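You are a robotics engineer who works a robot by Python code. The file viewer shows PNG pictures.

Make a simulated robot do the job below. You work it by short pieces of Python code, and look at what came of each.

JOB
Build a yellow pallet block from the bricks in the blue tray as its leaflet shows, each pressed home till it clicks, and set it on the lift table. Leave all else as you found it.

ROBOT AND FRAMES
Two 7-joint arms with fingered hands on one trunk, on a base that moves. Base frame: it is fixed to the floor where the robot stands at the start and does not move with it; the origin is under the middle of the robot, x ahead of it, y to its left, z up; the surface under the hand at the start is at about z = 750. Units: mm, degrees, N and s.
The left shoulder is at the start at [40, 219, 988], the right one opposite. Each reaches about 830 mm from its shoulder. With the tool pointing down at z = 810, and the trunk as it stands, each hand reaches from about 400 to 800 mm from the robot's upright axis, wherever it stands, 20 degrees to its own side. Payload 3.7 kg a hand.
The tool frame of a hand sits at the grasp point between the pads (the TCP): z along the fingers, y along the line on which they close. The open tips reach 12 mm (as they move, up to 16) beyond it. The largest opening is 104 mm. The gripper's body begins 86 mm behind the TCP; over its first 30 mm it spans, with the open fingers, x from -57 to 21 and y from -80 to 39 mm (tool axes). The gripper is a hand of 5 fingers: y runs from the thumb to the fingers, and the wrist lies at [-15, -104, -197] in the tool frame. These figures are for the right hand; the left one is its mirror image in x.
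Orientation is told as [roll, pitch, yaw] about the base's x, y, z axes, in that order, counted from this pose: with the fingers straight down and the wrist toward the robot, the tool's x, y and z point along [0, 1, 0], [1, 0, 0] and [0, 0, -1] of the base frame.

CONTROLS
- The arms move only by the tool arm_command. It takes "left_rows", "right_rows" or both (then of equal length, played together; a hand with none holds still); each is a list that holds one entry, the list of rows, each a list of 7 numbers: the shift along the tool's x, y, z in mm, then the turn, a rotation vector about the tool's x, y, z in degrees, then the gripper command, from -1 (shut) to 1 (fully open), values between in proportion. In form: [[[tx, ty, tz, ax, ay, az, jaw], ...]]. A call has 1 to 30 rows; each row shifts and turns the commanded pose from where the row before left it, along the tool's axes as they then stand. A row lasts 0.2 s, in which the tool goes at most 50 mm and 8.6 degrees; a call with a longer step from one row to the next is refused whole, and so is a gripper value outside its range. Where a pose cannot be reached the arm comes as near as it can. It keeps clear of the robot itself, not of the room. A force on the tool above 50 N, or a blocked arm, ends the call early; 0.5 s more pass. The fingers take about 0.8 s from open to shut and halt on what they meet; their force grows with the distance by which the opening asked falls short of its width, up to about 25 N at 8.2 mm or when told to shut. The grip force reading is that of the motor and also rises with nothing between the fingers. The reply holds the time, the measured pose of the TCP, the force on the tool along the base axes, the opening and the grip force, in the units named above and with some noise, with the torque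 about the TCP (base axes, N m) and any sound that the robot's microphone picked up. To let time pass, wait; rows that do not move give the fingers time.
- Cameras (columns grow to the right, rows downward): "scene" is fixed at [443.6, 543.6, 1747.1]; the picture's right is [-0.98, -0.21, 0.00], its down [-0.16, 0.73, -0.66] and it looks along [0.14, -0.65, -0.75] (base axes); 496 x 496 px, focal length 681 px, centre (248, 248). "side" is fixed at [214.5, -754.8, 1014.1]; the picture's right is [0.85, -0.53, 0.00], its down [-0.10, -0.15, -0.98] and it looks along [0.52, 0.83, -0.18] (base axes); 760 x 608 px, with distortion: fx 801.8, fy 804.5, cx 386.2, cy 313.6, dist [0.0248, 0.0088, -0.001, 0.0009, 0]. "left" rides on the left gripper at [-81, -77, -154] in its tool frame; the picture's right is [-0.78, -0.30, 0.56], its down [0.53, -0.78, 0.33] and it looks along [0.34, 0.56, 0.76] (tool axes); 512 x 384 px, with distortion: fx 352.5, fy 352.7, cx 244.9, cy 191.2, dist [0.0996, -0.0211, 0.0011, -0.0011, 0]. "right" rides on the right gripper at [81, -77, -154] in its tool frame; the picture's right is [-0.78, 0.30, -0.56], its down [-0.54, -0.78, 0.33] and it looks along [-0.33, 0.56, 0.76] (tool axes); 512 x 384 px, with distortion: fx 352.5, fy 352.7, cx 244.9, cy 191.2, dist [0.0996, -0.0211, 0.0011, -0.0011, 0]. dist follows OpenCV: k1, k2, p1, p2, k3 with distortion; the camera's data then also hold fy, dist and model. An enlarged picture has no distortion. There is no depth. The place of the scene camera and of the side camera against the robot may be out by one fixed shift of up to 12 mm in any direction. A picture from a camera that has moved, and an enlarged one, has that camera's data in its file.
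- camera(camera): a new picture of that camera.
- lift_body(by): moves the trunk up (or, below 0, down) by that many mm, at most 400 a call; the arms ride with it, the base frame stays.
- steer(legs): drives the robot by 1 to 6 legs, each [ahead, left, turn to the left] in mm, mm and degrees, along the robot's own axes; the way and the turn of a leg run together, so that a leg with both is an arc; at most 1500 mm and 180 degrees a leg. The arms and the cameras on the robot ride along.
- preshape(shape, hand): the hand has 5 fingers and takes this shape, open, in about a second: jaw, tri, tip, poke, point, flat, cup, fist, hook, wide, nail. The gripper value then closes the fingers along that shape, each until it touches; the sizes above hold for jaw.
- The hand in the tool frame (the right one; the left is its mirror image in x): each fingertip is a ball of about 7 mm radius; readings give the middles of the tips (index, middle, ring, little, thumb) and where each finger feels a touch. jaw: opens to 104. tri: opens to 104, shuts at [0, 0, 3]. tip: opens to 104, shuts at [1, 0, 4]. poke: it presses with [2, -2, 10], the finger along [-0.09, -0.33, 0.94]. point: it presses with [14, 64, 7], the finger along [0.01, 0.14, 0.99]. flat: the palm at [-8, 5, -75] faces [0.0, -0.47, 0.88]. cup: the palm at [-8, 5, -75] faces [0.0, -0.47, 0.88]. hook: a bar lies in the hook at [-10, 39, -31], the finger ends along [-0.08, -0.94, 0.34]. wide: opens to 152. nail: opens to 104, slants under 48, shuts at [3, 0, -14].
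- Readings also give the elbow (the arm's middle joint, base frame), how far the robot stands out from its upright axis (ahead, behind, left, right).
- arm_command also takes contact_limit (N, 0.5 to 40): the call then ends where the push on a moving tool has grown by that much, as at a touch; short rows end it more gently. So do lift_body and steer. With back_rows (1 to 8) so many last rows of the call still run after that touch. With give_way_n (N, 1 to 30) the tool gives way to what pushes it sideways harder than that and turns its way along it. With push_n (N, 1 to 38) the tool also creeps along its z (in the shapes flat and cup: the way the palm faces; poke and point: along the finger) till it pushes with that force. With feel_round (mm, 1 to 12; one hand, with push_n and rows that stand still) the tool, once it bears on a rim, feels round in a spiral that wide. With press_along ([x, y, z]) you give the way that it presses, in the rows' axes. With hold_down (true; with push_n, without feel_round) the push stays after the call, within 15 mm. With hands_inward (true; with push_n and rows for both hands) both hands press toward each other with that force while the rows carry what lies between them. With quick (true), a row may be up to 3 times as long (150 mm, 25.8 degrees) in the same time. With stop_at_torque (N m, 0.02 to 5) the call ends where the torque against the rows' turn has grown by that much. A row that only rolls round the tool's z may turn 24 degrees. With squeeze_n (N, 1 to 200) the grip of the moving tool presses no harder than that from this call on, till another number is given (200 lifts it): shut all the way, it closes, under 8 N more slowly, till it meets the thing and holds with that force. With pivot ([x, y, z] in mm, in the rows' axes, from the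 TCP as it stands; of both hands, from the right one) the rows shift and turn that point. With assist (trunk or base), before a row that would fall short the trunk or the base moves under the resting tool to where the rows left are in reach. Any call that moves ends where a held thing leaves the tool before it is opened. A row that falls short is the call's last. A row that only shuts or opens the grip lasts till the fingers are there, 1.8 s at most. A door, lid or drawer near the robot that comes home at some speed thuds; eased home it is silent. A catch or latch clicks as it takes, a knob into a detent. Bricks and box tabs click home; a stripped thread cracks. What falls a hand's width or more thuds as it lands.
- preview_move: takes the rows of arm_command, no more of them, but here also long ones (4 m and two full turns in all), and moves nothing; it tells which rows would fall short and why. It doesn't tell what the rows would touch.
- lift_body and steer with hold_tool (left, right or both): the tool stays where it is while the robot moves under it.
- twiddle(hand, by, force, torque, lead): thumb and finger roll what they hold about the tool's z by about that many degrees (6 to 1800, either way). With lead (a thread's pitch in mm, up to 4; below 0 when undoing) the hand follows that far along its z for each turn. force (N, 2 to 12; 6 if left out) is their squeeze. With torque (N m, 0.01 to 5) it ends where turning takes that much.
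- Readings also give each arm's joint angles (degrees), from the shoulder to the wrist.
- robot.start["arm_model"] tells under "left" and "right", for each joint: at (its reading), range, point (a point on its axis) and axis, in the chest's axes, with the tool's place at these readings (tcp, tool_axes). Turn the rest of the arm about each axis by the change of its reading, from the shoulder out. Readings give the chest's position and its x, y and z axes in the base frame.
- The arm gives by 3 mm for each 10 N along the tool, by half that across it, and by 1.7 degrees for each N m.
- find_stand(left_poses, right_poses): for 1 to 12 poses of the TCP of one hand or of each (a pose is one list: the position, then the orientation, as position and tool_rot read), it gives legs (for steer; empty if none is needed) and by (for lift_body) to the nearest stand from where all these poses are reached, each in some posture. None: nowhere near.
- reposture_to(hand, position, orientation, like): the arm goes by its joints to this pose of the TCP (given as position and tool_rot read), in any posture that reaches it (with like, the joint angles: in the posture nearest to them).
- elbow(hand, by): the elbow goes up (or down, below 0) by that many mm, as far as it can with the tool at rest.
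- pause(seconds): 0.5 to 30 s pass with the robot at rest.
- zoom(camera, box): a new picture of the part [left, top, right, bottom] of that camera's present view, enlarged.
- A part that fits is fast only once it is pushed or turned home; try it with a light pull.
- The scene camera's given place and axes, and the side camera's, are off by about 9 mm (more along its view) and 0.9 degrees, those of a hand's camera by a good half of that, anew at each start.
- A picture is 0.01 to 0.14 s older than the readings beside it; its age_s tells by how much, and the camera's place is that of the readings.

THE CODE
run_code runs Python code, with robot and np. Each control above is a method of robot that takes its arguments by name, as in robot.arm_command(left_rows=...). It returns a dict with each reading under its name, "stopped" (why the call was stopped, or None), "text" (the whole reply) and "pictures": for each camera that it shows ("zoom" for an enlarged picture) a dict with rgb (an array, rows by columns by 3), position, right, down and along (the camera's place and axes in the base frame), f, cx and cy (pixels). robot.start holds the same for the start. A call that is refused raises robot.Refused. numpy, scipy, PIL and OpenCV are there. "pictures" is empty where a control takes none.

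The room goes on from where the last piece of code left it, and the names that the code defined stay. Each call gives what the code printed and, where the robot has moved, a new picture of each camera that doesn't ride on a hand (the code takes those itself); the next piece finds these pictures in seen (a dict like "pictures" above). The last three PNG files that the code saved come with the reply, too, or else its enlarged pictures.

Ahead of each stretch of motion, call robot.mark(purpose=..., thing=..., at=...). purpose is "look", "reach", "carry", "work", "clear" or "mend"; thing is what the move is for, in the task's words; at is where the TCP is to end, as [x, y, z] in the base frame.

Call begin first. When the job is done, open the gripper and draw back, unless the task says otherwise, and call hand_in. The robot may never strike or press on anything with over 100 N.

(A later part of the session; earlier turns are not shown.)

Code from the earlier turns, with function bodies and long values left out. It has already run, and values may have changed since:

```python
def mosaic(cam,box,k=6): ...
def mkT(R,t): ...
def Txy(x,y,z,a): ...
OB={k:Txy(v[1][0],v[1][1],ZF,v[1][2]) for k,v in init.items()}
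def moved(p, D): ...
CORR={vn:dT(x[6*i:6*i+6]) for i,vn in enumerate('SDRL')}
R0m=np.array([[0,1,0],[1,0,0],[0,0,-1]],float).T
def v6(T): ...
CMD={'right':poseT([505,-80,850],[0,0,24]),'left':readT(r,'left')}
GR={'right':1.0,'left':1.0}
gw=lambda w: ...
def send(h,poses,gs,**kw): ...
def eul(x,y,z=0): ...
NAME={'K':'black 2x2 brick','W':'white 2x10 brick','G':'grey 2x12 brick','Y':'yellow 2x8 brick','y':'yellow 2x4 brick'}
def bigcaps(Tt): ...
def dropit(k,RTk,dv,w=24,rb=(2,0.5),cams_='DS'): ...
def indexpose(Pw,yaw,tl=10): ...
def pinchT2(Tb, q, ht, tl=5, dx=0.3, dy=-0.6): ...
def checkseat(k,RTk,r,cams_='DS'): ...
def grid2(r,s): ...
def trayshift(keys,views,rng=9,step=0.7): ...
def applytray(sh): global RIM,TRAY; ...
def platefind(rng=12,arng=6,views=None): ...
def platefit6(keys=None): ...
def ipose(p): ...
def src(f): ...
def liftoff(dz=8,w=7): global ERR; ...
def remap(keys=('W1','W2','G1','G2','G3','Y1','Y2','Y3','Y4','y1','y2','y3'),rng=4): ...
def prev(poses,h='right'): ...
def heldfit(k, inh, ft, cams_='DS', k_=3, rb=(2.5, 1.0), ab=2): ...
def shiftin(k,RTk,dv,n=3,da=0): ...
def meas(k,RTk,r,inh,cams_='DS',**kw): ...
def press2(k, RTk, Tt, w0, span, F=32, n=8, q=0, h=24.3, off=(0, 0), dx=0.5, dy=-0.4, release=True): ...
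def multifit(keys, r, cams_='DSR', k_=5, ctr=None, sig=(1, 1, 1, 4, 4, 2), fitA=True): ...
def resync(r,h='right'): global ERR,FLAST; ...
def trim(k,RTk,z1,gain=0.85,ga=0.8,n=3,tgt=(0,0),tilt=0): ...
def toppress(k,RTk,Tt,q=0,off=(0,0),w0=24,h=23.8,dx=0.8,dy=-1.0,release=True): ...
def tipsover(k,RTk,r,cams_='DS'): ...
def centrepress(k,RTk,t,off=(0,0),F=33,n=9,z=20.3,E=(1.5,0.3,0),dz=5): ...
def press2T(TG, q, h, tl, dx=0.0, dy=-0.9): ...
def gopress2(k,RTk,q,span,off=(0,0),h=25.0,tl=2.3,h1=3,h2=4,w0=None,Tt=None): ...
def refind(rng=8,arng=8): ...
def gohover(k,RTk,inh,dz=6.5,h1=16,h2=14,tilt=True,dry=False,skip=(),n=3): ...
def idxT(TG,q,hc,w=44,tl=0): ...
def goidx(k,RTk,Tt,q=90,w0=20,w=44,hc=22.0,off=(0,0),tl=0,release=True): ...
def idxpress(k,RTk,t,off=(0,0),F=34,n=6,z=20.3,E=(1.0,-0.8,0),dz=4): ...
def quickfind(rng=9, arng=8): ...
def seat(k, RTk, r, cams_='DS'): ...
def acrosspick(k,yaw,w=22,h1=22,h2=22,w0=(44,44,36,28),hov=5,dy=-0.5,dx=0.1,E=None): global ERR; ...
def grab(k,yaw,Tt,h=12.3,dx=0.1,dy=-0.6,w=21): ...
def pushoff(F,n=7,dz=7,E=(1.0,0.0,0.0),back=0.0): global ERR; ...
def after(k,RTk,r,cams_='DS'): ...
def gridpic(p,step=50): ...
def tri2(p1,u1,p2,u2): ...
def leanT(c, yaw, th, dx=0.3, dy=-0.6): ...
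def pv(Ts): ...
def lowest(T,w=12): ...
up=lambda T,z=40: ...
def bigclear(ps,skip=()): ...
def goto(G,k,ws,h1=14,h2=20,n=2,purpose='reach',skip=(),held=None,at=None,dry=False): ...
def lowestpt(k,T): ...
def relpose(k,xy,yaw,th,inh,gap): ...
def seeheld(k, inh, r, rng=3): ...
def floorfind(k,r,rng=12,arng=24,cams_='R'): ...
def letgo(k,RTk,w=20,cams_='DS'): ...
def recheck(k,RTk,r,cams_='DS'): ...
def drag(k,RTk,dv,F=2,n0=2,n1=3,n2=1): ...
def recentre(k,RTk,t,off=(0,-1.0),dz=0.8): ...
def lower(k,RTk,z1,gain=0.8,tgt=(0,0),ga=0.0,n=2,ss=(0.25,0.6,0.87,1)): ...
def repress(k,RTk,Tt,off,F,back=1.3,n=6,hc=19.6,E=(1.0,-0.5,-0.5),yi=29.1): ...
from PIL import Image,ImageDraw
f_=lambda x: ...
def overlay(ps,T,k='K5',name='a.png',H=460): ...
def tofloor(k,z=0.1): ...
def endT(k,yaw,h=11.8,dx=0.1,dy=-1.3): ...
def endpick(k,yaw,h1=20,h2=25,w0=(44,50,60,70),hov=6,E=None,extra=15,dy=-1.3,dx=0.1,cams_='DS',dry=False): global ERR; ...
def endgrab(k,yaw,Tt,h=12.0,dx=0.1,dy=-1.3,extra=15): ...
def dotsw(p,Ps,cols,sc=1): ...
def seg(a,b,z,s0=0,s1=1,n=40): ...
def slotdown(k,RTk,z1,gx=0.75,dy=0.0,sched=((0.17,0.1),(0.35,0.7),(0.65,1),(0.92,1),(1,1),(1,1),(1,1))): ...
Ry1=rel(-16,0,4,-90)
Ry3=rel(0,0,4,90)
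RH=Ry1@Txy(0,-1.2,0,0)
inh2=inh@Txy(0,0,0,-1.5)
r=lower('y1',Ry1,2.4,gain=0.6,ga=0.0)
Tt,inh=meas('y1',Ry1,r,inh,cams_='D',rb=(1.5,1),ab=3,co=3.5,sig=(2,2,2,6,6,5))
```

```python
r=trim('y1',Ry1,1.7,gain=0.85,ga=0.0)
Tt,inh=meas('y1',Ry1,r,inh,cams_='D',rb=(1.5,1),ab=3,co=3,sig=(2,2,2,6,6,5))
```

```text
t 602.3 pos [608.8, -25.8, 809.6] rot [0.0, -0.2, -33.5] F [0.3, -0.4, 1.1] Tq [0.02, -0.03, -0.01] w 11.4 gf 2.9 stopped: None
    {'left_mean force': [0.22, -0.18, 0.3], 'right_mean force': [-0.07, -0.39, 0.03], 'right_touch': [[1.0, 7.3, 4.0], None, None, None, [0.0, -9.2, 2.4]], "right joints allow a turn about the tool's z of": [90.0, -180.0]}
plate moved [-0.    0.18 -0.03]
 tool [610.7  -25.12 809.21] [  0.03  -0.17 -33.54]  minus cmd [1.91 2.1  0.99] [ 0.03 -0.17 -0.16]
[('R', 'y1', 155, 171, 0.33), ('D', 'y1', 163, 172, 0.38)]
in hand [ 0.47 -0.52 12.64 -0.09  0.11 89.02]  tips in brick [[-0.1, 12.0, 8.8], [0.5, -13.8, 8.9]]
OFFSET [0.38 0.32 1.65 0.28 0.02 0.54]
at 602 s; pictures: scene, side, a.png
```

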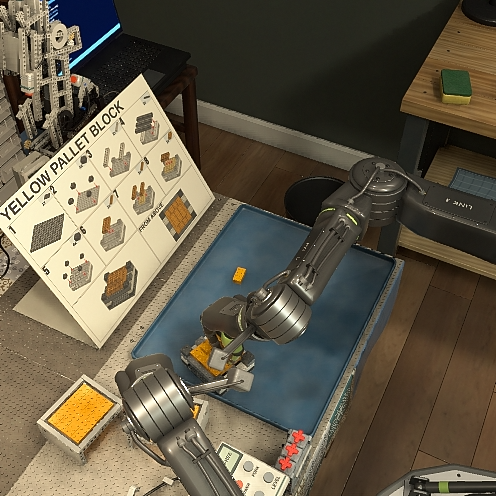

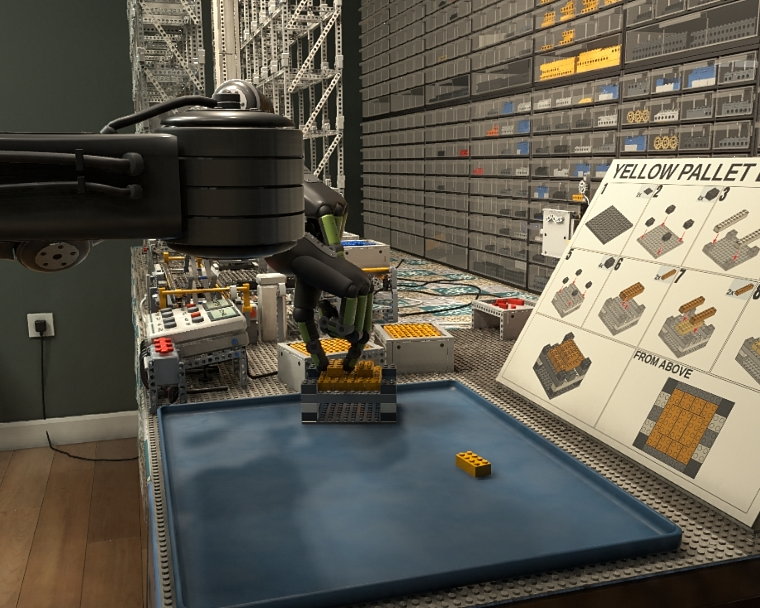

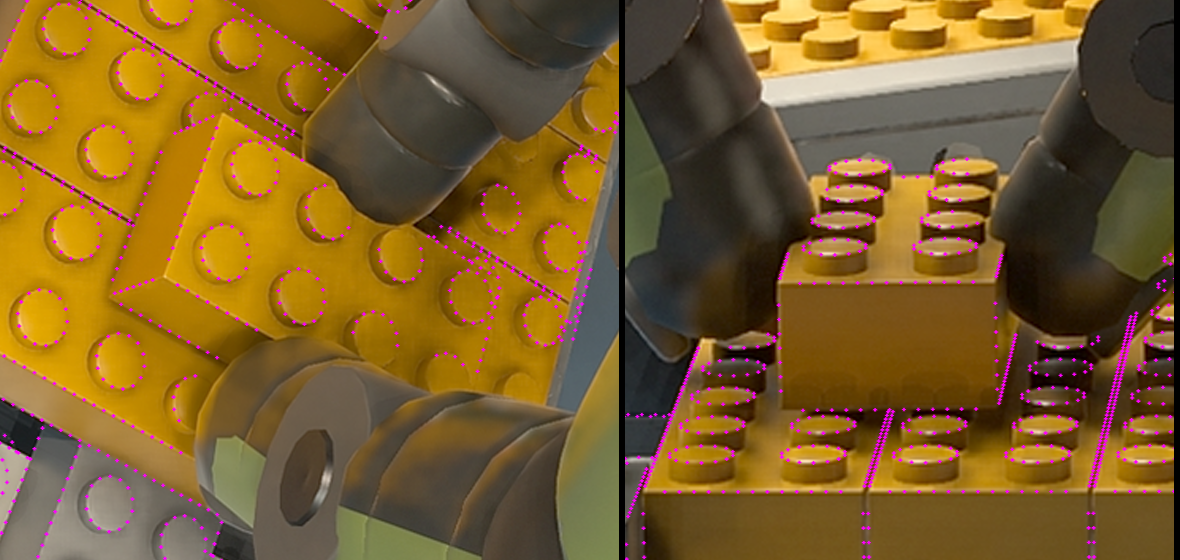

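```python
r=shiftin('y1',Ry1,(-0.5,-0.45,-0.4))
Tt,inh=meas('y1',Ry1,r,inh,cams_='D',rb=(1.5,1),ab=2,co=3,sig=(2,2,2,6,6,5))
```

```text
t 603.0 pos [608.1, -24.3, 810.1] rot [0.0, -0.2, -33.5] F [-0.5, -0.4, -0.4] Tq [0.0, -0.02, 0.02] w 11.4 gf 3.3 stopped: None
    {'left_mean force': [0.39, 0.45, 0.15], 'right_mean force': [0.04, 0.0, -0.03], 'right_touch': [[0.9, 6.7, 4.2], None, None, None, [-0.3, -9.0, 3.3]], "right joints allow a turn about the tool's z of": [90.0, -180.0]}
plate moved [-0.01 -0.02  0.01]
 tool [610.4  -23.99 809.18] [  0.05  -0.17 -33.52]  minus cmd [1.72 2.57 1.37] [ 0.05 -0.17 -0.14]
[('R', 'y1', 154, 170, 0.34), ('D', 'y1', 163, 172, 0.37)]
in hand [ 0.45 -0.52 12.61 -0.11  0.12 88.95]  tips in brick [[-0.1, 12.0, 8.8], [0.5, -13.8, 8.8]]
OFFSET [-0.42 -0.55  1.65  0.31  0.01  0.63]
at 603 s; pictures: scene, side, a.png
```

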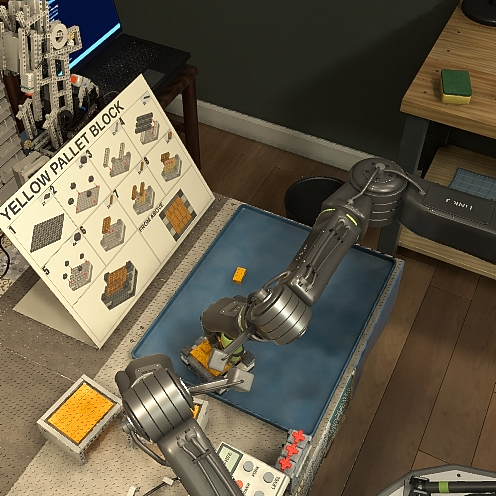

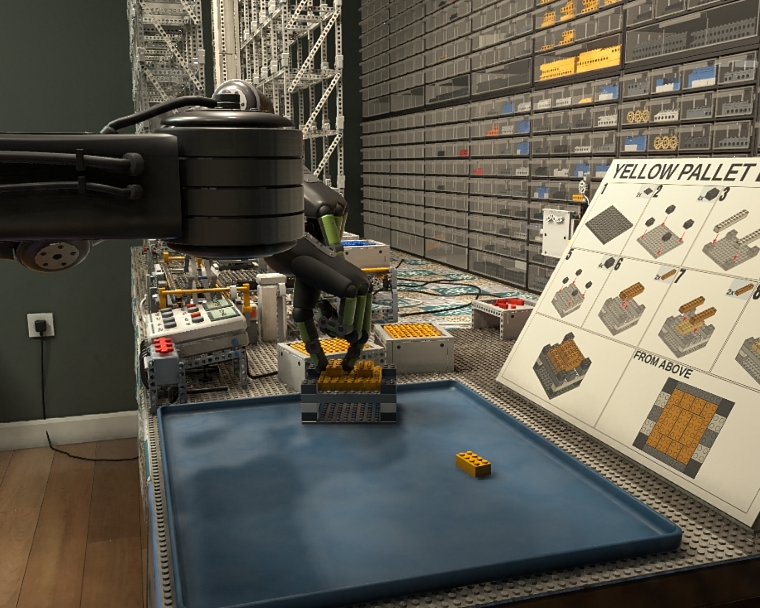

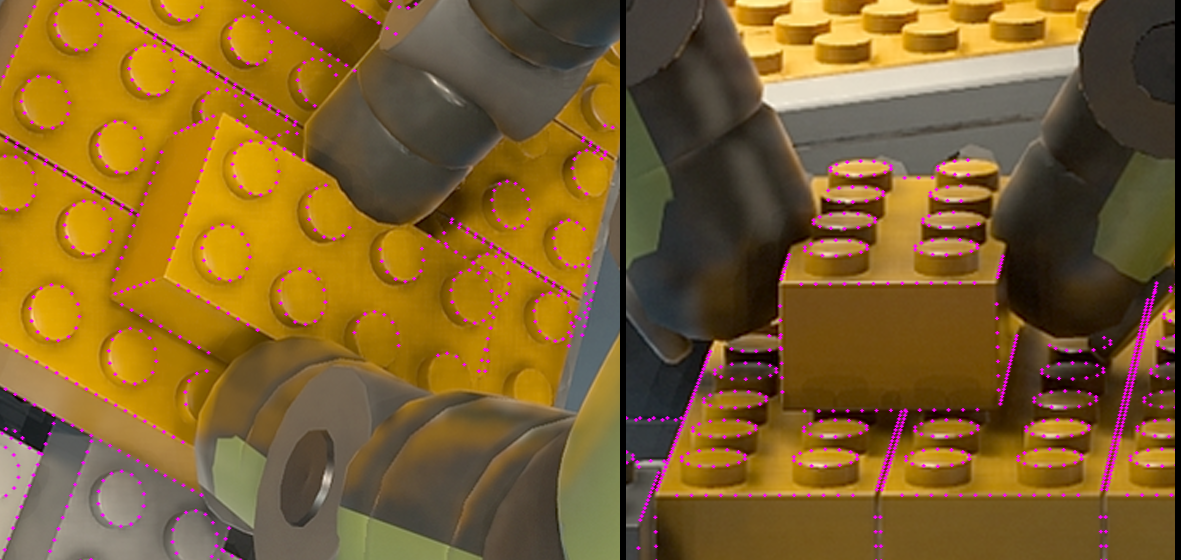

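```python
def slidein(k,RTk,dv,dz):
    TG=OB['P']@RTk;A=CMD['right'];d=TG[:3,:3]@np.array([dv[0],dv[1],0.])
    ps=[Txy(*(d*s+[0,0,dz]),0)@A for s in (0.15,0.6,1,1,1)]
    robot.mark(purpose='carry',thing=NAME[k[0]],at=ps[-1][:3,3].tolist())
    return send('right',ps,GR['right'])
r=slidein('y1',Ry1,(0.4,0.5),-0.6)
Tt,inh=meas('y1',Ry1,r,inh,cams_='D',rb=(1.5,1),ab=2,co=3,sig=(2,2,2,6,6,5))
```

```text
t 604.1 pos [608.8, -25.3, 808.4] rot [0.0, -0.2, -33.5] F [-0.4, 0.9, 0.3] Tq [0.01, -0.03, 0.0] w 11.4 gf 3.2 stopped: None
    {'left_mean force': [0.01, 0.01, 0.18], 'right_mean force': [-0.28, 0.48, 0.55], 'right_touch': [[0.9, 6.9, 3.8], None, None, None, [1.7, -9.4, 3.4]], "right joints allow a turn about the tool's z of": [90.0, -180.0]}
plate moved [ 0.06 -0.24  0.15]
 tool [610.64 -25.36 808.83] [  0.06  -0.1  -33.43]  minus cmd [1.75 1.81 1.61] [ 0.06 -0.1  -0.05]
[('R', 'y1', 160, 177, 0.36), ('D', 'y1', 176, 182, 0.39)]
in hand [ 0.8  -0.71 12.51 -0.04  0.27 89.6 ]  tips in brick [[0.1, 12.2, 8.7], [-0.2, -14.5, 9.4]]
OFFSET [-0.04  0.09  1.39  0.33  0.15 -0.09]
at 604 s; pictures: scene, side, a.png
```

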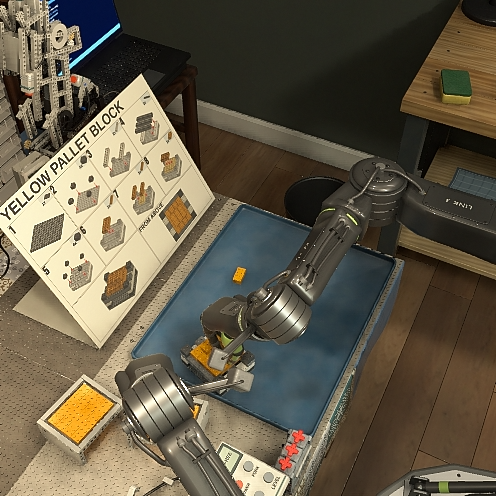

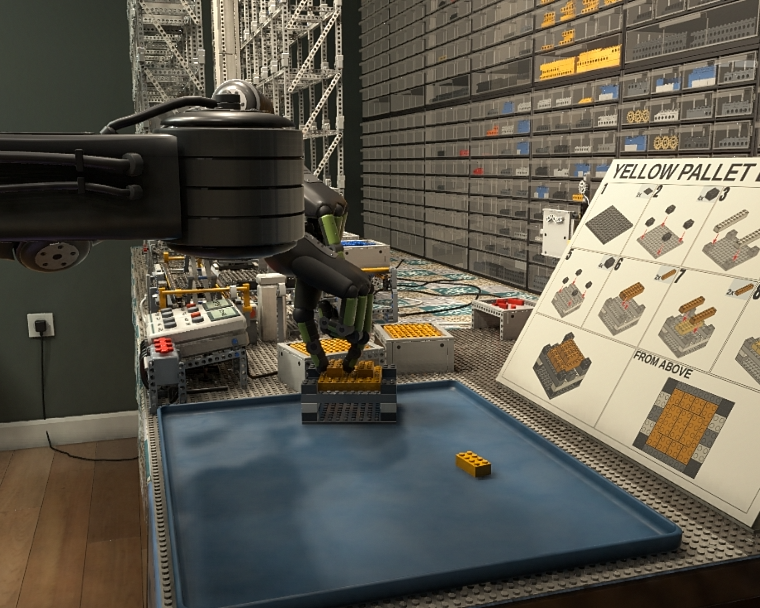

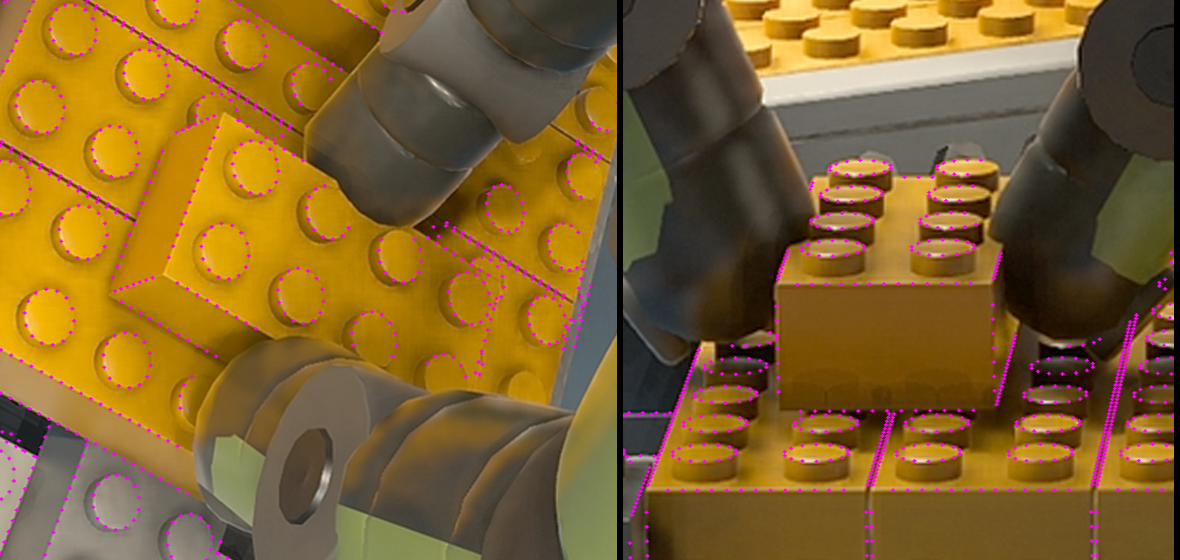

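```python
A=CMD['right'];robot.mark(purpose='clear',thing=NAME['y'],at=A[:3,3].tolist())
r=send('right',[A],gw(17.5));print(r['right_fingertips'])
pD=moved(mosaic('side',[310,345,385,395],6),CORR['D']);Image.fromarray(pD['rgb'].astype(np.uint8)).resize((1200,800),Image.BICUBIC).save('a.png')
```

```text
t 605.2 pos [608.7, -25.8, 808.2] rot [0.0, -0.2, -33.5] F [-0.2, 1.0, -0.1] Tq [0.02, -0.05, 0.0] w 16.6 gf 0.0 stopped: None
    {'left_mean force': [-0.06, -0.12, 0.1], 'right_mean force': [-0.03, 0.3, 0.36], "right joints allow a turn about the tool's z of": [90.0, -180.0]}
[[0.2, 15.2, 4.5], [-8.8, -3.9, -50.6], [-23.7, -6.8, -57.8], [-36.5, -8.1, -64.3], [-0.3, -17.0, 3.0]]
at 605 s; pictures: scene, side, a.png
```

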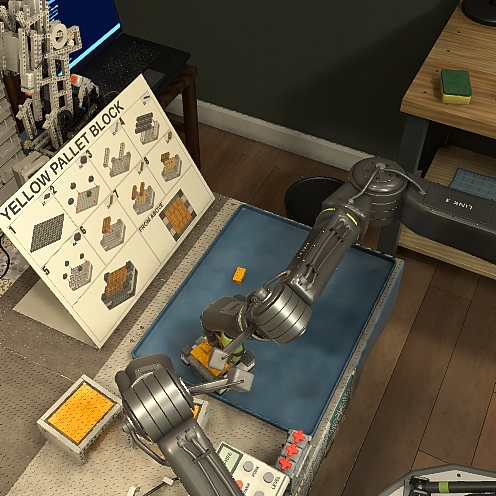

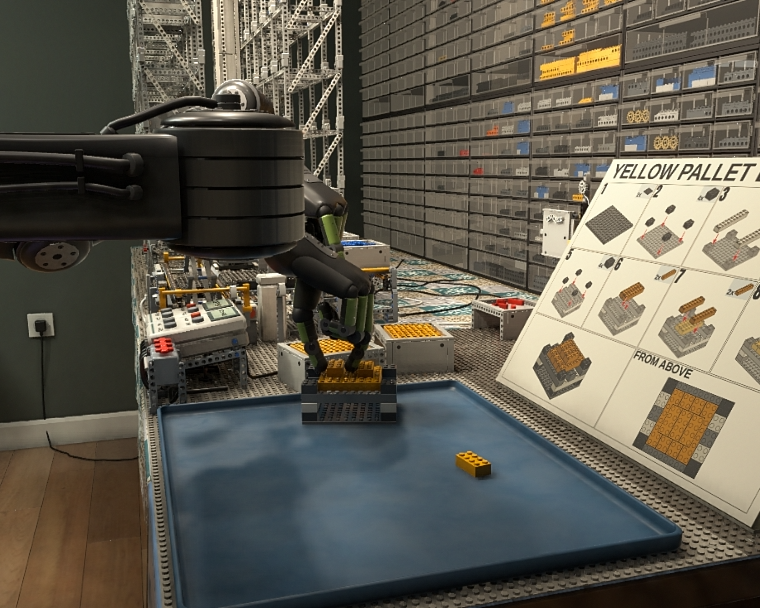

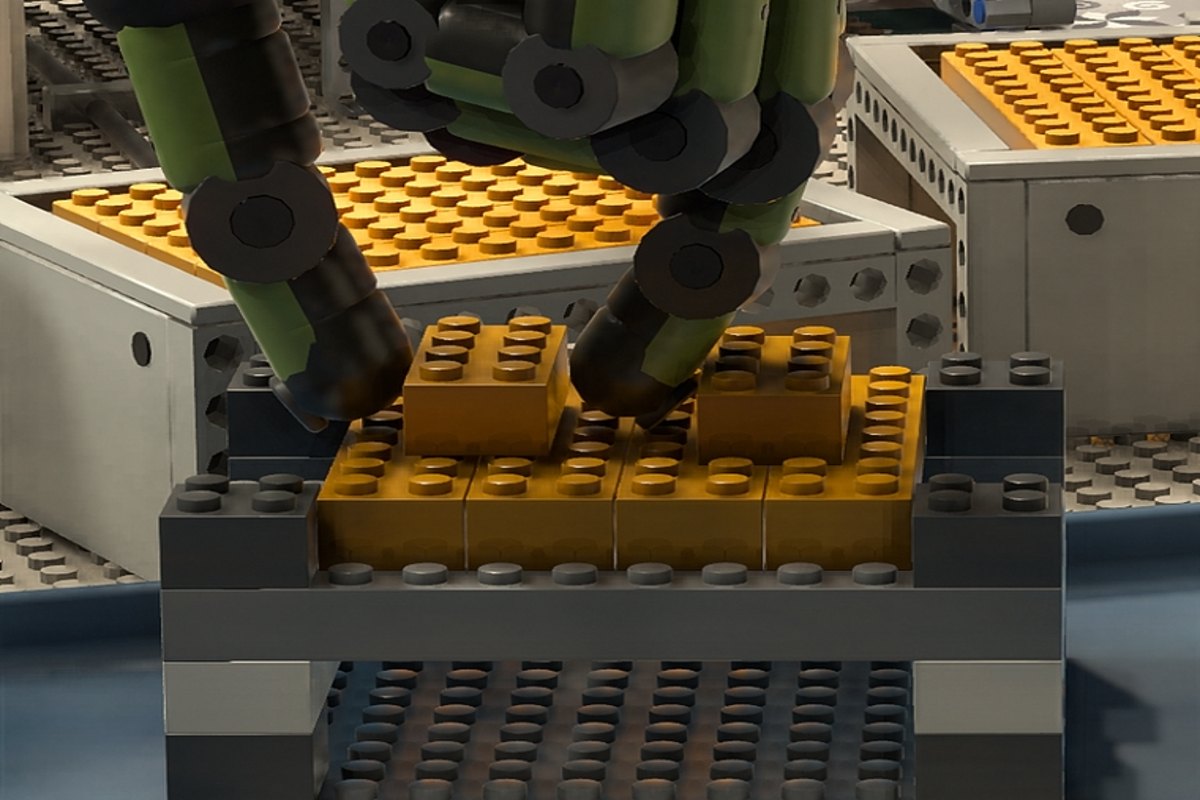

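```python
r=goidx('y1',Ry1,Tt,w0=21,off=(3.0,-1.2),hc=22.5,release=False)
Tt,t=recheck('y1',Ry1,r,cams_='D')
```

```text
t 606.9 pos [581.0, -12.6, 819.8] rot [-0.1, -0.1, -33.0] F [-0.1, 0.4, 0.0] Tq [0.01, 0.0, -0.01] w 41.6 gf 0.2 stopped: None
    {"right joints allow a turn about the tool's z of": [100.0, -200.0]}
[[0.2, 29.9, 4.3], [-8.8, -3.4, -47.2], [-23.9, -7.1, -55.9], [-37.6, -7.9, -61.9], [-0.8, -29.5, 2.6]]
plate moved [ 1.03 -0.54 -0.11]
 tool [582.16 -11.7  819.87] [  0.12  -0.1  -32.98]  minus cmd [0.64 0.42 0.13] [ 0.12 -0.24 -0.09]
[('R', 'y1', 170, 197, 0.33), ('D', 'y1', 181, 205, 0.35)]
in hand [ 4.22 31.64 23.49 -0.28 -0.   89.99]  tips in brick [[4.1, -1.7, 19.2], [5.1, -61.1, 21.1]]
BRICK [ 0.04  0.12  1.44  0.29 -0.12  0.08] TIPS [[4.1, -1.7, 20.6], [5.2, -61.1, 22.2]]
at 607 s; pictures: scene, side, a.png
```

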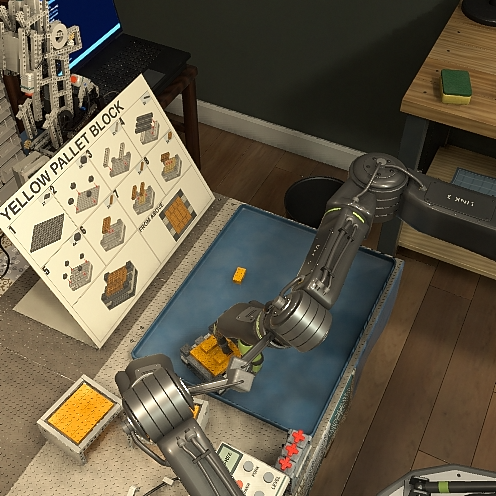

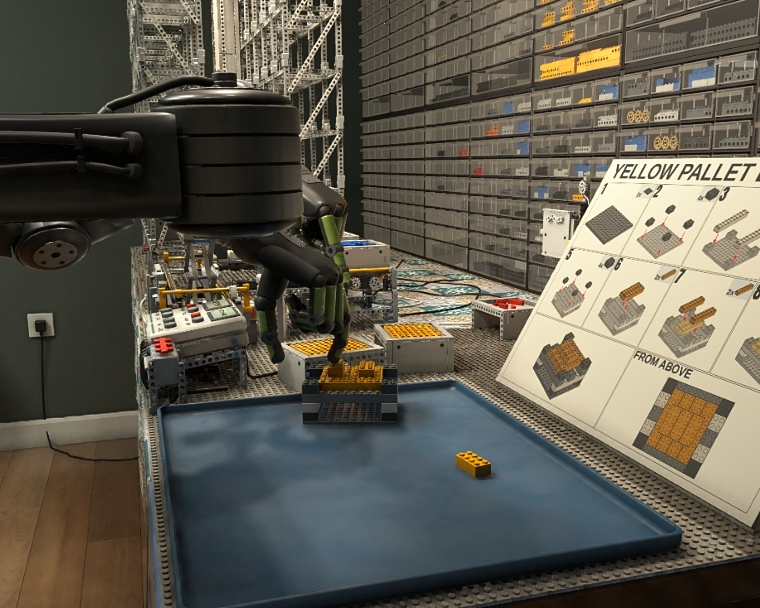

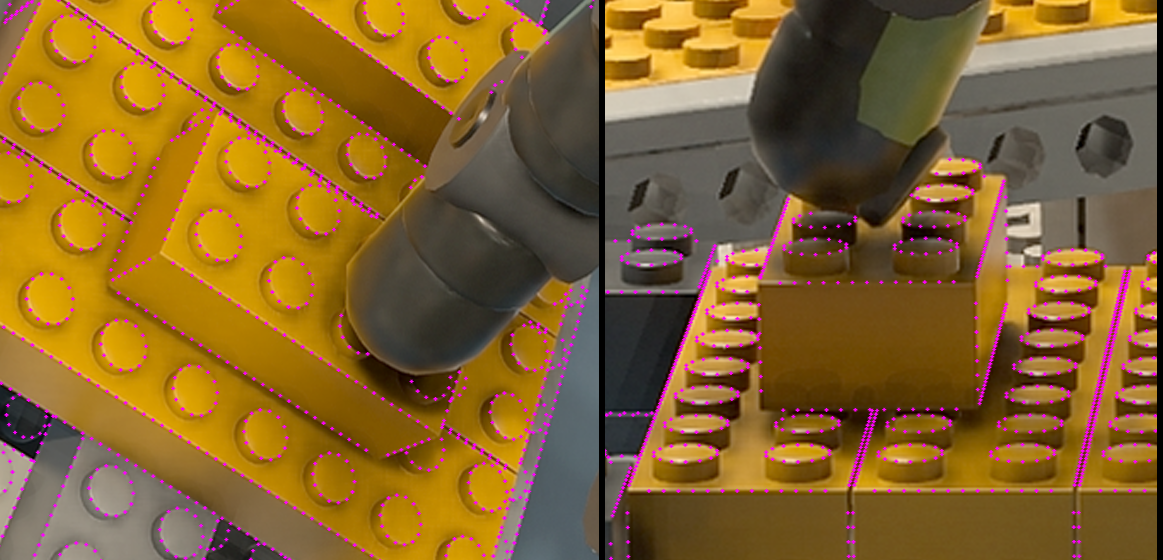

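```python
r=repress('y1',Ry1,Tt,(2.6,-1.6),37,back=2.0,n=7,hc=20.9,E=(1.0,0.5,-0.5))
Tt=after('y1',Ry1,r,cams_='D')
```

```text
t 607.6 pos [582.4, -10.2, 821.8] rot [-0.1, 0.0, -33.0] F [-0.1, -0.3, -0.1] Tq [0.02, 0.01, 0.0] w 41.6 gf 0.0 stopped: None
    {"right joints allow a turn about the tool's z of": [100.0, -200.0]}
t 609.2 pos [583.7, -8.9, 814.2] rot [1.1, -3.0, -33.5] F [-4.1, -2.6, 36.5] Tq [-0.6, -0.93, -0.13] w 42.6 gf 0.1 stopped: None
    {'left_mean force': [-0.02, -0.12, -0.07], 'right_mean force': [-2.7, -2.1, 33.12], 'right_touch': [[1.8, 30.4, 11.5], None, None, None, None], "right joints allow a turn about the tool's z of": [80.0, -200.0], 'heard': 'click'}
[[-1.3, 28.4, 4.2], [-8.8, -3.4, -47.2], [-23.9, -7.1, -55.9], [-37.6, -7.9, -61.9], [-0.8, -29.5, 2.6]]
t 610.3 pos [581.2, -9.7, 828.1] rot [0.1, -0.1, -32.9] F [-0.4, 1.4, -0.8] Tq [-0.04, 0.04, 0.0] w 42.9 gf 0.2 stopped: None
    {"right joints allow a turn about the tool's z of": [100.0, -200.0]}
[(2493, 0.0, [0.0, 0.0]), (2063, -1.3, [1.0, 1.0]), (1837, 1.4, [0.0, 0.0])]
[('R', 'A', 2812, 3244, 0.3), ('D', 'A', 3665, 3885, 0.39)]
plate moved [ 0.2   0.82 -0.21]
 tool [582.22  -8.51 827.23] [  0.12  -0.04 -33.02]  minus cmd [ 1.02  1.19 -0.87] [ 0.12 -0.17 -0.13]
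[(158, (0, 0, 0)), (118, (0.7, 0, -2.5)), (103, (0.7, 0, 2.5)), (98, (0.7, -5, 0)), (92, (0.7, 5, 0)), (83, (1.45, 0, 0))]
[('R', 'y1', 207, 214, 0.24), ('D', 'y1', 207, 241, 0.4)]
PLATE [625.28 -33.7  -33.22] SEAT [ 0.08  0.08 -0.04  0.23  0.07  0.03]
y1 flush
at 610 s; pictures: scene, side, a.png
```

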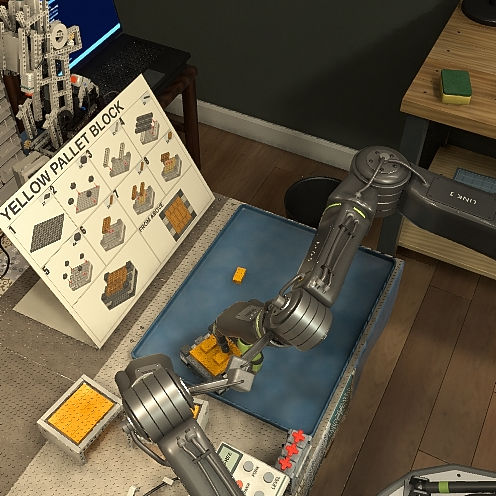

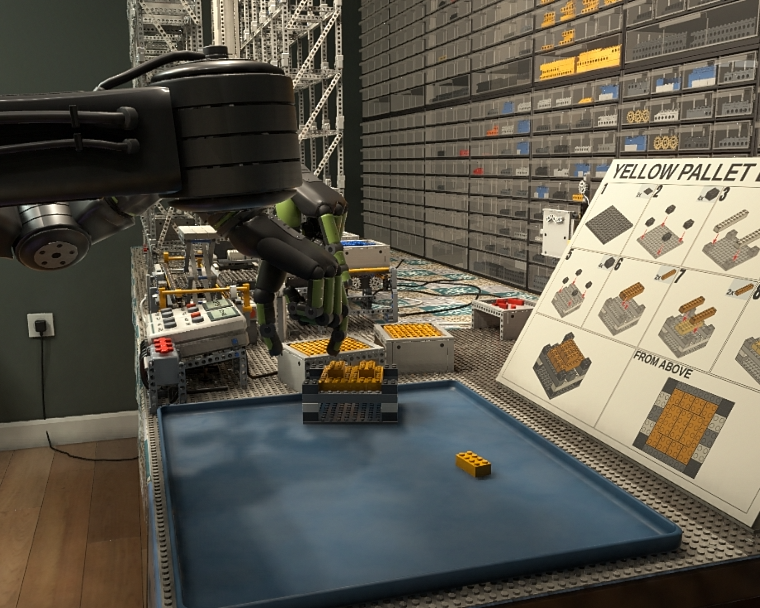

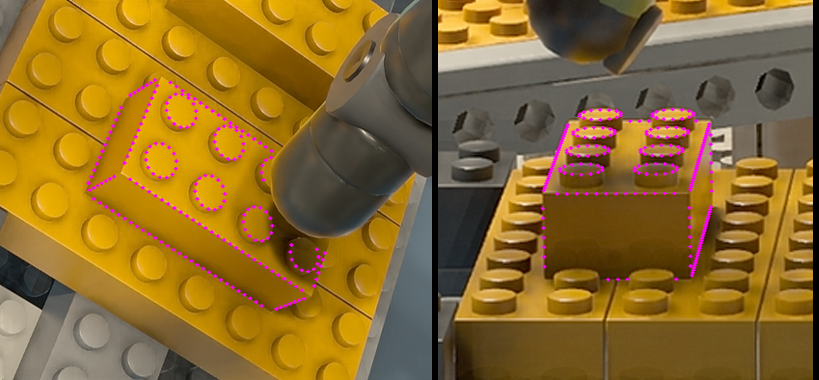

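```python
r,Tt=endpick('y3',84,h1=16,h2=45,hov=6,E=(1.0,-1.5,0.5),w0=(44,44,46),extra=14)
print(r['right_elbow'])
```

```text
21 [ 0.    0.   84.43] [(10.9, 'y1'), (13.9, 'y1'), (16.2, 'y1'), (17.8, 'y1'), (19.4, 'y2'), (19.1, 'y2'), (19.0, 'y2'), (19.6, 'y2'), (22.6, 'y2'), (24.1, 'K7'), (24.2, 'K7'), (26.7, 'K7'), (33.4, 'K7'), (41.5, 'K7'), (43.1, 'y3'), (35.7, 'y3'), (28.8, 'y3'), (23.2, 'y3'), (18.7, 'y3'), (13.8, 'y3'), (6.1, 'y3')] (41, 'y3')
every row is in reach
t 615.2 pos [629.2, -226.8, 771.2] rot [-0.1, 0.1, 84.3] F [-0.2, 0.8, -0.3] Tq [-0.02, 0.04, 0.0] w 44.4 gf 0.0 stopped: None
    {'left_mean force': [-0.23, -0.02, -0.01], 'right_mean force': [0.03, 0.31, -0.16], "right joints allow a turn about the tool's z of": [230.0, -40.0]}
[[-0.5, 30.3, 3.9], [-8.8, -3.4, -47.2], [-23.9, -7.1, -55.9], [-37.6, -7.9, -61.9], [-0.2, -31.8, 3.3]]
[('R', 'y3', 250, 259, 0.27), ('D', 'y3', 174, 186, 0.33), ('S', 'y3', 104, 113, 0.26)]
y3 moved [ 0.1  -0.26  0.    0.    0.   -0.  ]
 tool [ 629.97 -228.63  770.22] [ 0.12 -0.06 84.29]  minus cmd [-0.87 -0.52 -0.88] [ 0.12 -0.06 -0.14]
tips in brick [[32.3, 1.6, 13.0], [-29.8, 2.0, 13.5]] TCP over floor 16.82
[341.4, -379.1, 972.7]
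at 615 s; pictures: scene, side, a.png
```

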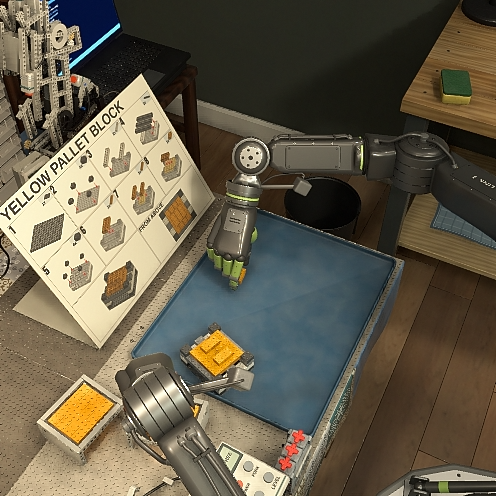

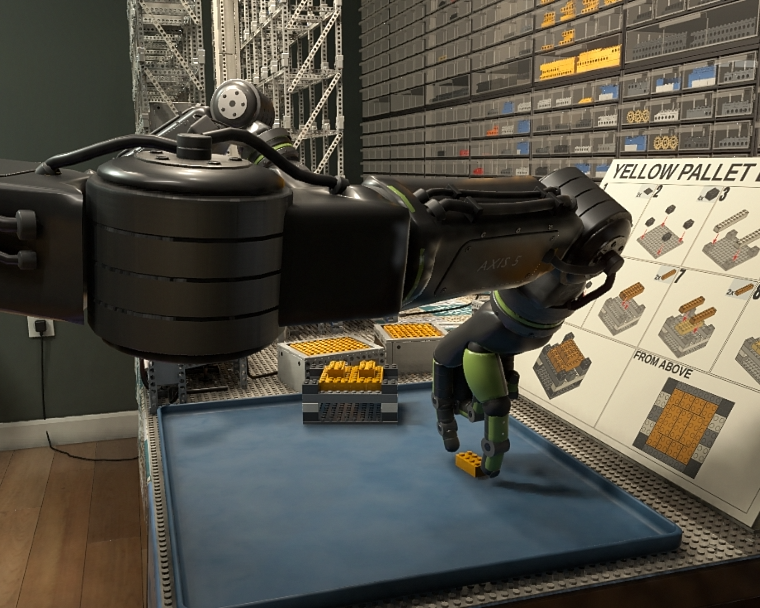

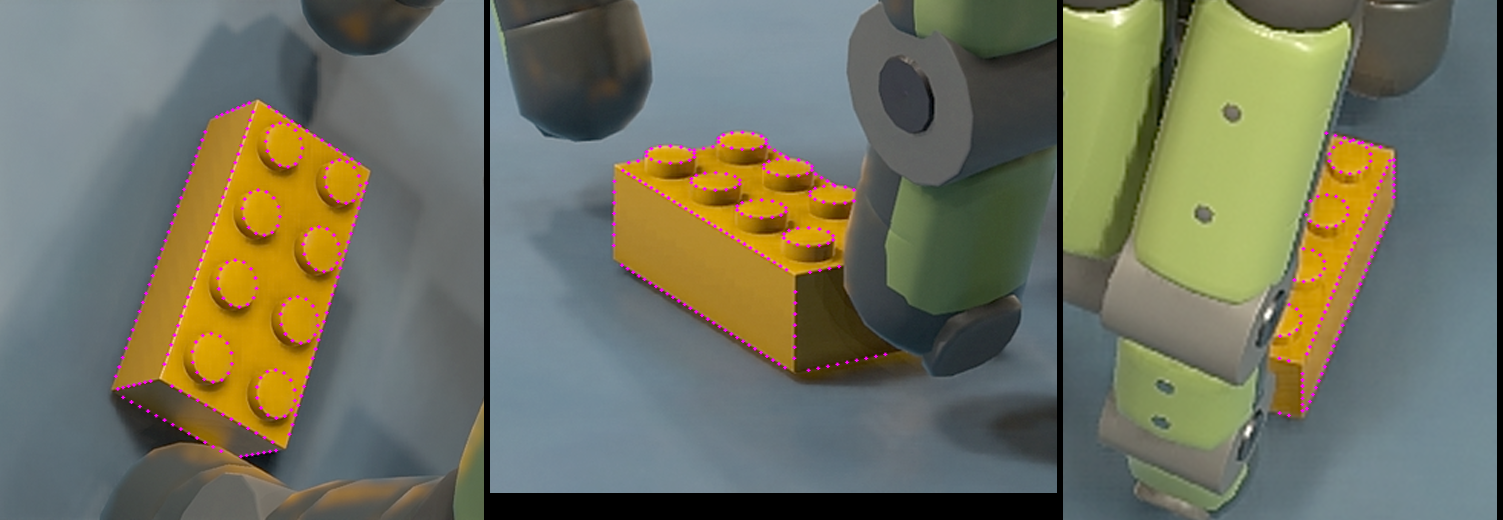

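```python
r,Tt,inh=endgrab('y3',84,Tt,h=12.5,dx=-0.4,dy=-1.2,extra=14)
WH=30;ERR=np.array([0.5,-1.0,0.5])
ps=gohover('y3',Ry3,inh,dz=15.5,h1=66,h2=24,tilt=False,dry=True)
```

```text
t 616.9 pos [631.6, -228.1, 766.1] rot [0.0, -0.2, 84.3] F [0.2, 1.4, 2.9] Tq [0.08, -0.03, -0.02] w 24.0 gf 2.9 stopped: None
    {'left_mean force': [-0.03, -0.1, -0.04], 'right_mean force': [-0.17, 1.01, 2.99], 'right_touch': [[1.1, 20.4, 9.6], None, None, None, [0.0, -14.8, 3.3]], "right joints allow a turn about the tool's z of": [230.0, -30.0]}
[[-0.1, 21.4, 4.8], [-7.0, -2.4, -51.6], [-24.9, -6.6, -60.2], [-36.9, -8.0, -66.1], [0.0, -20.8, 2.8]]
[('R', 'y3', 204, 208, 0.22)]
in hand [ 0.86  1.16 12.29 -0.08 -0.43 -1.33]  tips in brick [[20.2, -1.5, 7.5], [-22.0, -0.4, 9.5]]
12 [ 0.    0.   55.45] [(51.9, 'rim'), (56.8, 'rim'), (70.9, 'rim'), (79.4, 'K7'), (59.8, 'K7'), (42.3, 'K7'), (32.6, 'K7'), (24.3, 'y2'), (21.6, 'y2'), (16.0, 'y2'), (10.7, 'y1'), (4.1, 'y1')]
every row is in reach
at 617 s; pictures: scene, side, a.png
```

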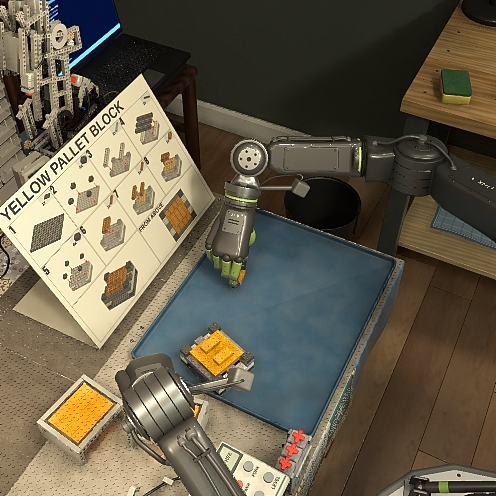

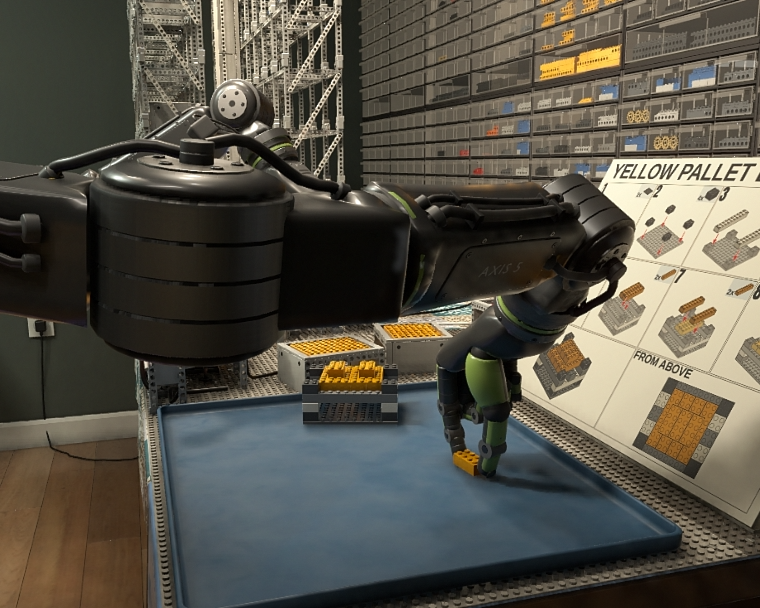

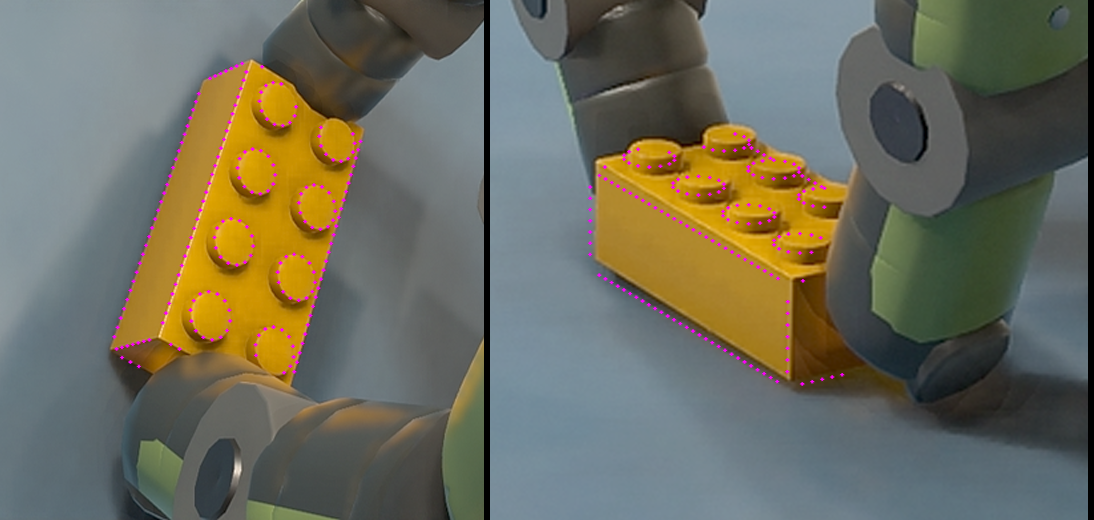

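```python
r=gohover('y3',Ry3,inh,dz=15.5,h1=58,h2=22,tilt=False)
Tt,inh=meas('y3',Ry3,r,inh,rb=(2.5,1.5),ab=3,co=4.5,sig=(2,2,2,8,5,4))
```

```text
12 [ 0.    0.   55.45] [(51.9, 'rim'), (56.5, 'rim'), (70.5, 'rim'), (76.5, 'K7'), (55.5, 'K7'), (37.1, 'K7'), (28.1, 'K7'), (20.4, 'y2'), (18.9, 'y2'), (14.2, 'y2'), (9.8, 'y1'), (4.1, 'y1')]
every row is in reach
t 620.0 pos [623.1, -32.7, 820.7] rot [-0.2, 0.0, 55.4] F [0.9, 0.8, 0.0] Tq [0.01, 0.01, 0.0] w 24.4 gf 3.1 stopped: None
    {'left_mean force': [0.19, 0.09, -0.12], 'right_mean force': [-0.13, -0.13, 0.03], 'right_touch': [[0.1, 16.2, 4.5], None, None, None, [-0.1, -16.9, 3.8]], "right joints allow a turn about the tool's z of": [170.0, -80.0]}
[[0.0, 21.3, 4.6], [-8.1, -3.7, -52.4], [-25.1, -6.2, -60.0], [-36.6, -7.4, -66.1], [-0.5, -22.0, 2.2]]
plate moved [ 0.02 -0.2   0.  ]
 tool [624.94 -33.8  820.76] [-0.29 -0.1  55.43]  minus cmd [ 0.38  0.03 -1.48] [-0.29 -0.1  -0.02]
[('R', 'y3', 202, 216, 0.2), ('D', 'y3', 58, 59, 0.27), ('S', 'y3', 196, 212, 0.26)]
in hand [ 0.9   0.52 12.79 -0.57 -0.53 -0.96]  tips in brick [[20.8, -1.3, 8.0], [-22.4, -1.1, 10.8]]
OFFSET [ 0.36  0.69 12.97 -0.82 -0.66 -0.39]
at 620 s; pictures: scene, side, a.png
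```

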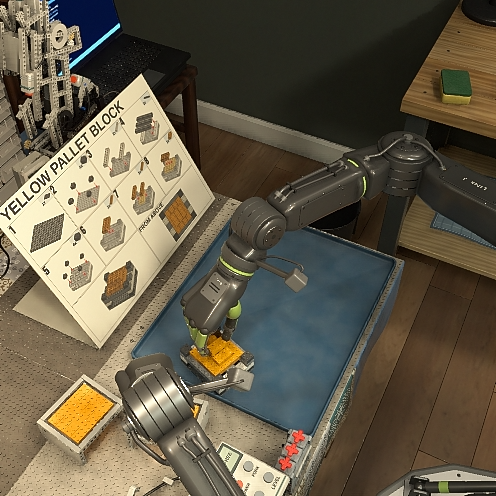

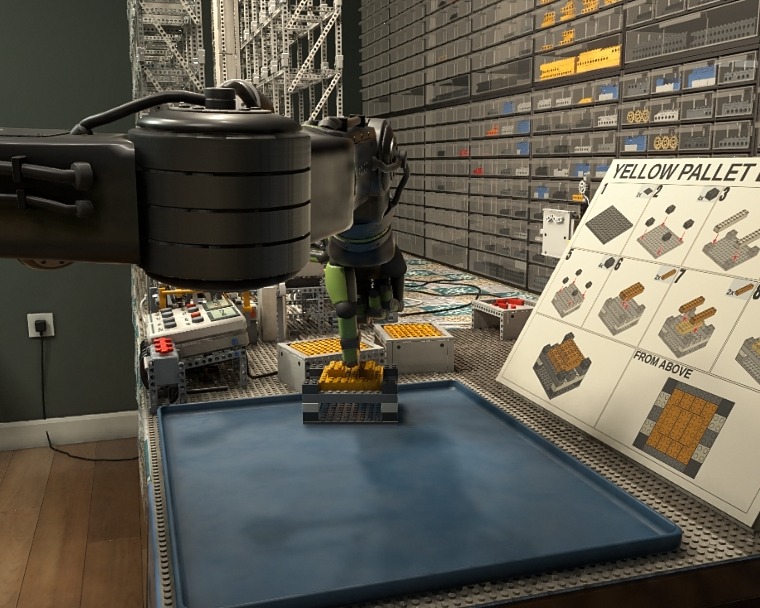

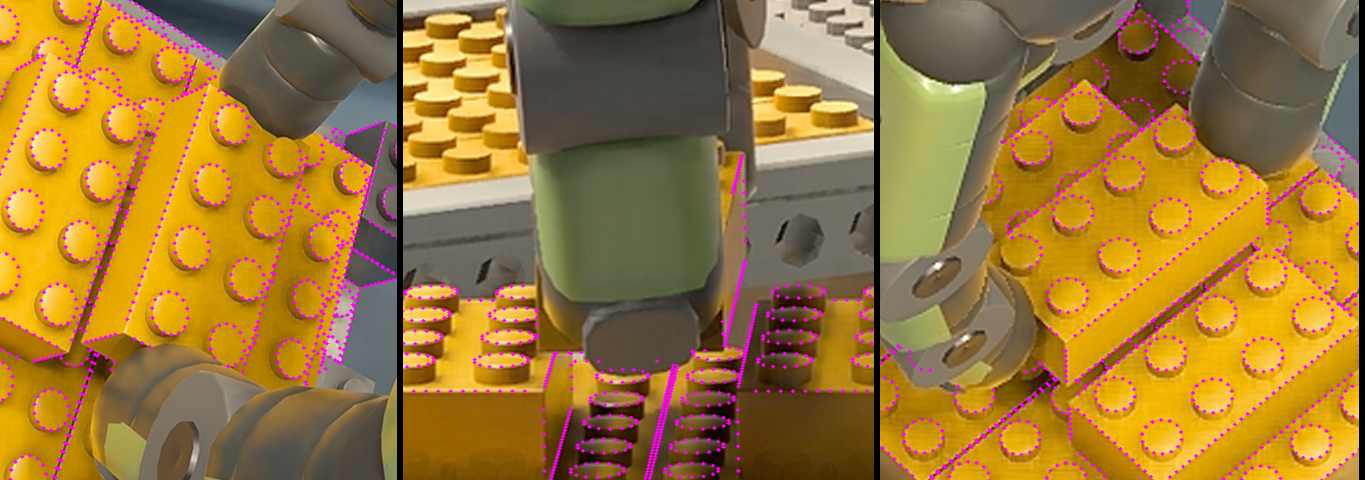

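```python
r=lower('y3',Ry3,10.2,gain=0.65,ga=0.0)
Tt,inh=meas('y3',Ry3,r,inh,rb=(1.5,1),ab=2,co=3.5,sig=(2,2,2,6,4,3))
```

```text
t 621.3 pos [624.1, -33.5, 819.1] rot [-0.2, 0.0, 55.4] F [-0.2, -0.2, -0.6] Tq [-0.01, -0.02, 0.0] w 23.7 gf 3.3 stopped: None
    {'left_mean force': [-0.26, -0.31, 0.33], 'right_mean force': [0.11, -0.15, -0.16], 'right_touch': [[-1.4, 16.2, 6.0], None, None, None, [1.9, -16.4, 4.2]], "right joints allow a turn about the tool's z of": [170.0, -80.0]}
plate moved [ 0.02 -0.04  0.02]
 tool [625.44 -34.36 818.79] [-0.27 -0.11 55.48]  minus cmd [ 0.63 -0.08 -0.67] [-0.27 -0.11  0.03]
[('R', 'y3', 198, 207, 0.2), ('D', 'y3', 58, 66, 0.27), ('S', 'y3', 196, 204, 0.27)]
in hand [ 0.81  0.6  12.88 -0.44 -0.66  0.55]  tips in brick [[20.7, -2.1, 6.5], [-21.5, 0.5, 10.2]]
OFFSET [ 0.3  -0.11 10.96 -0.92 -0.53 -1.87]
at 621 s; pictures: scene, side, a.png
```

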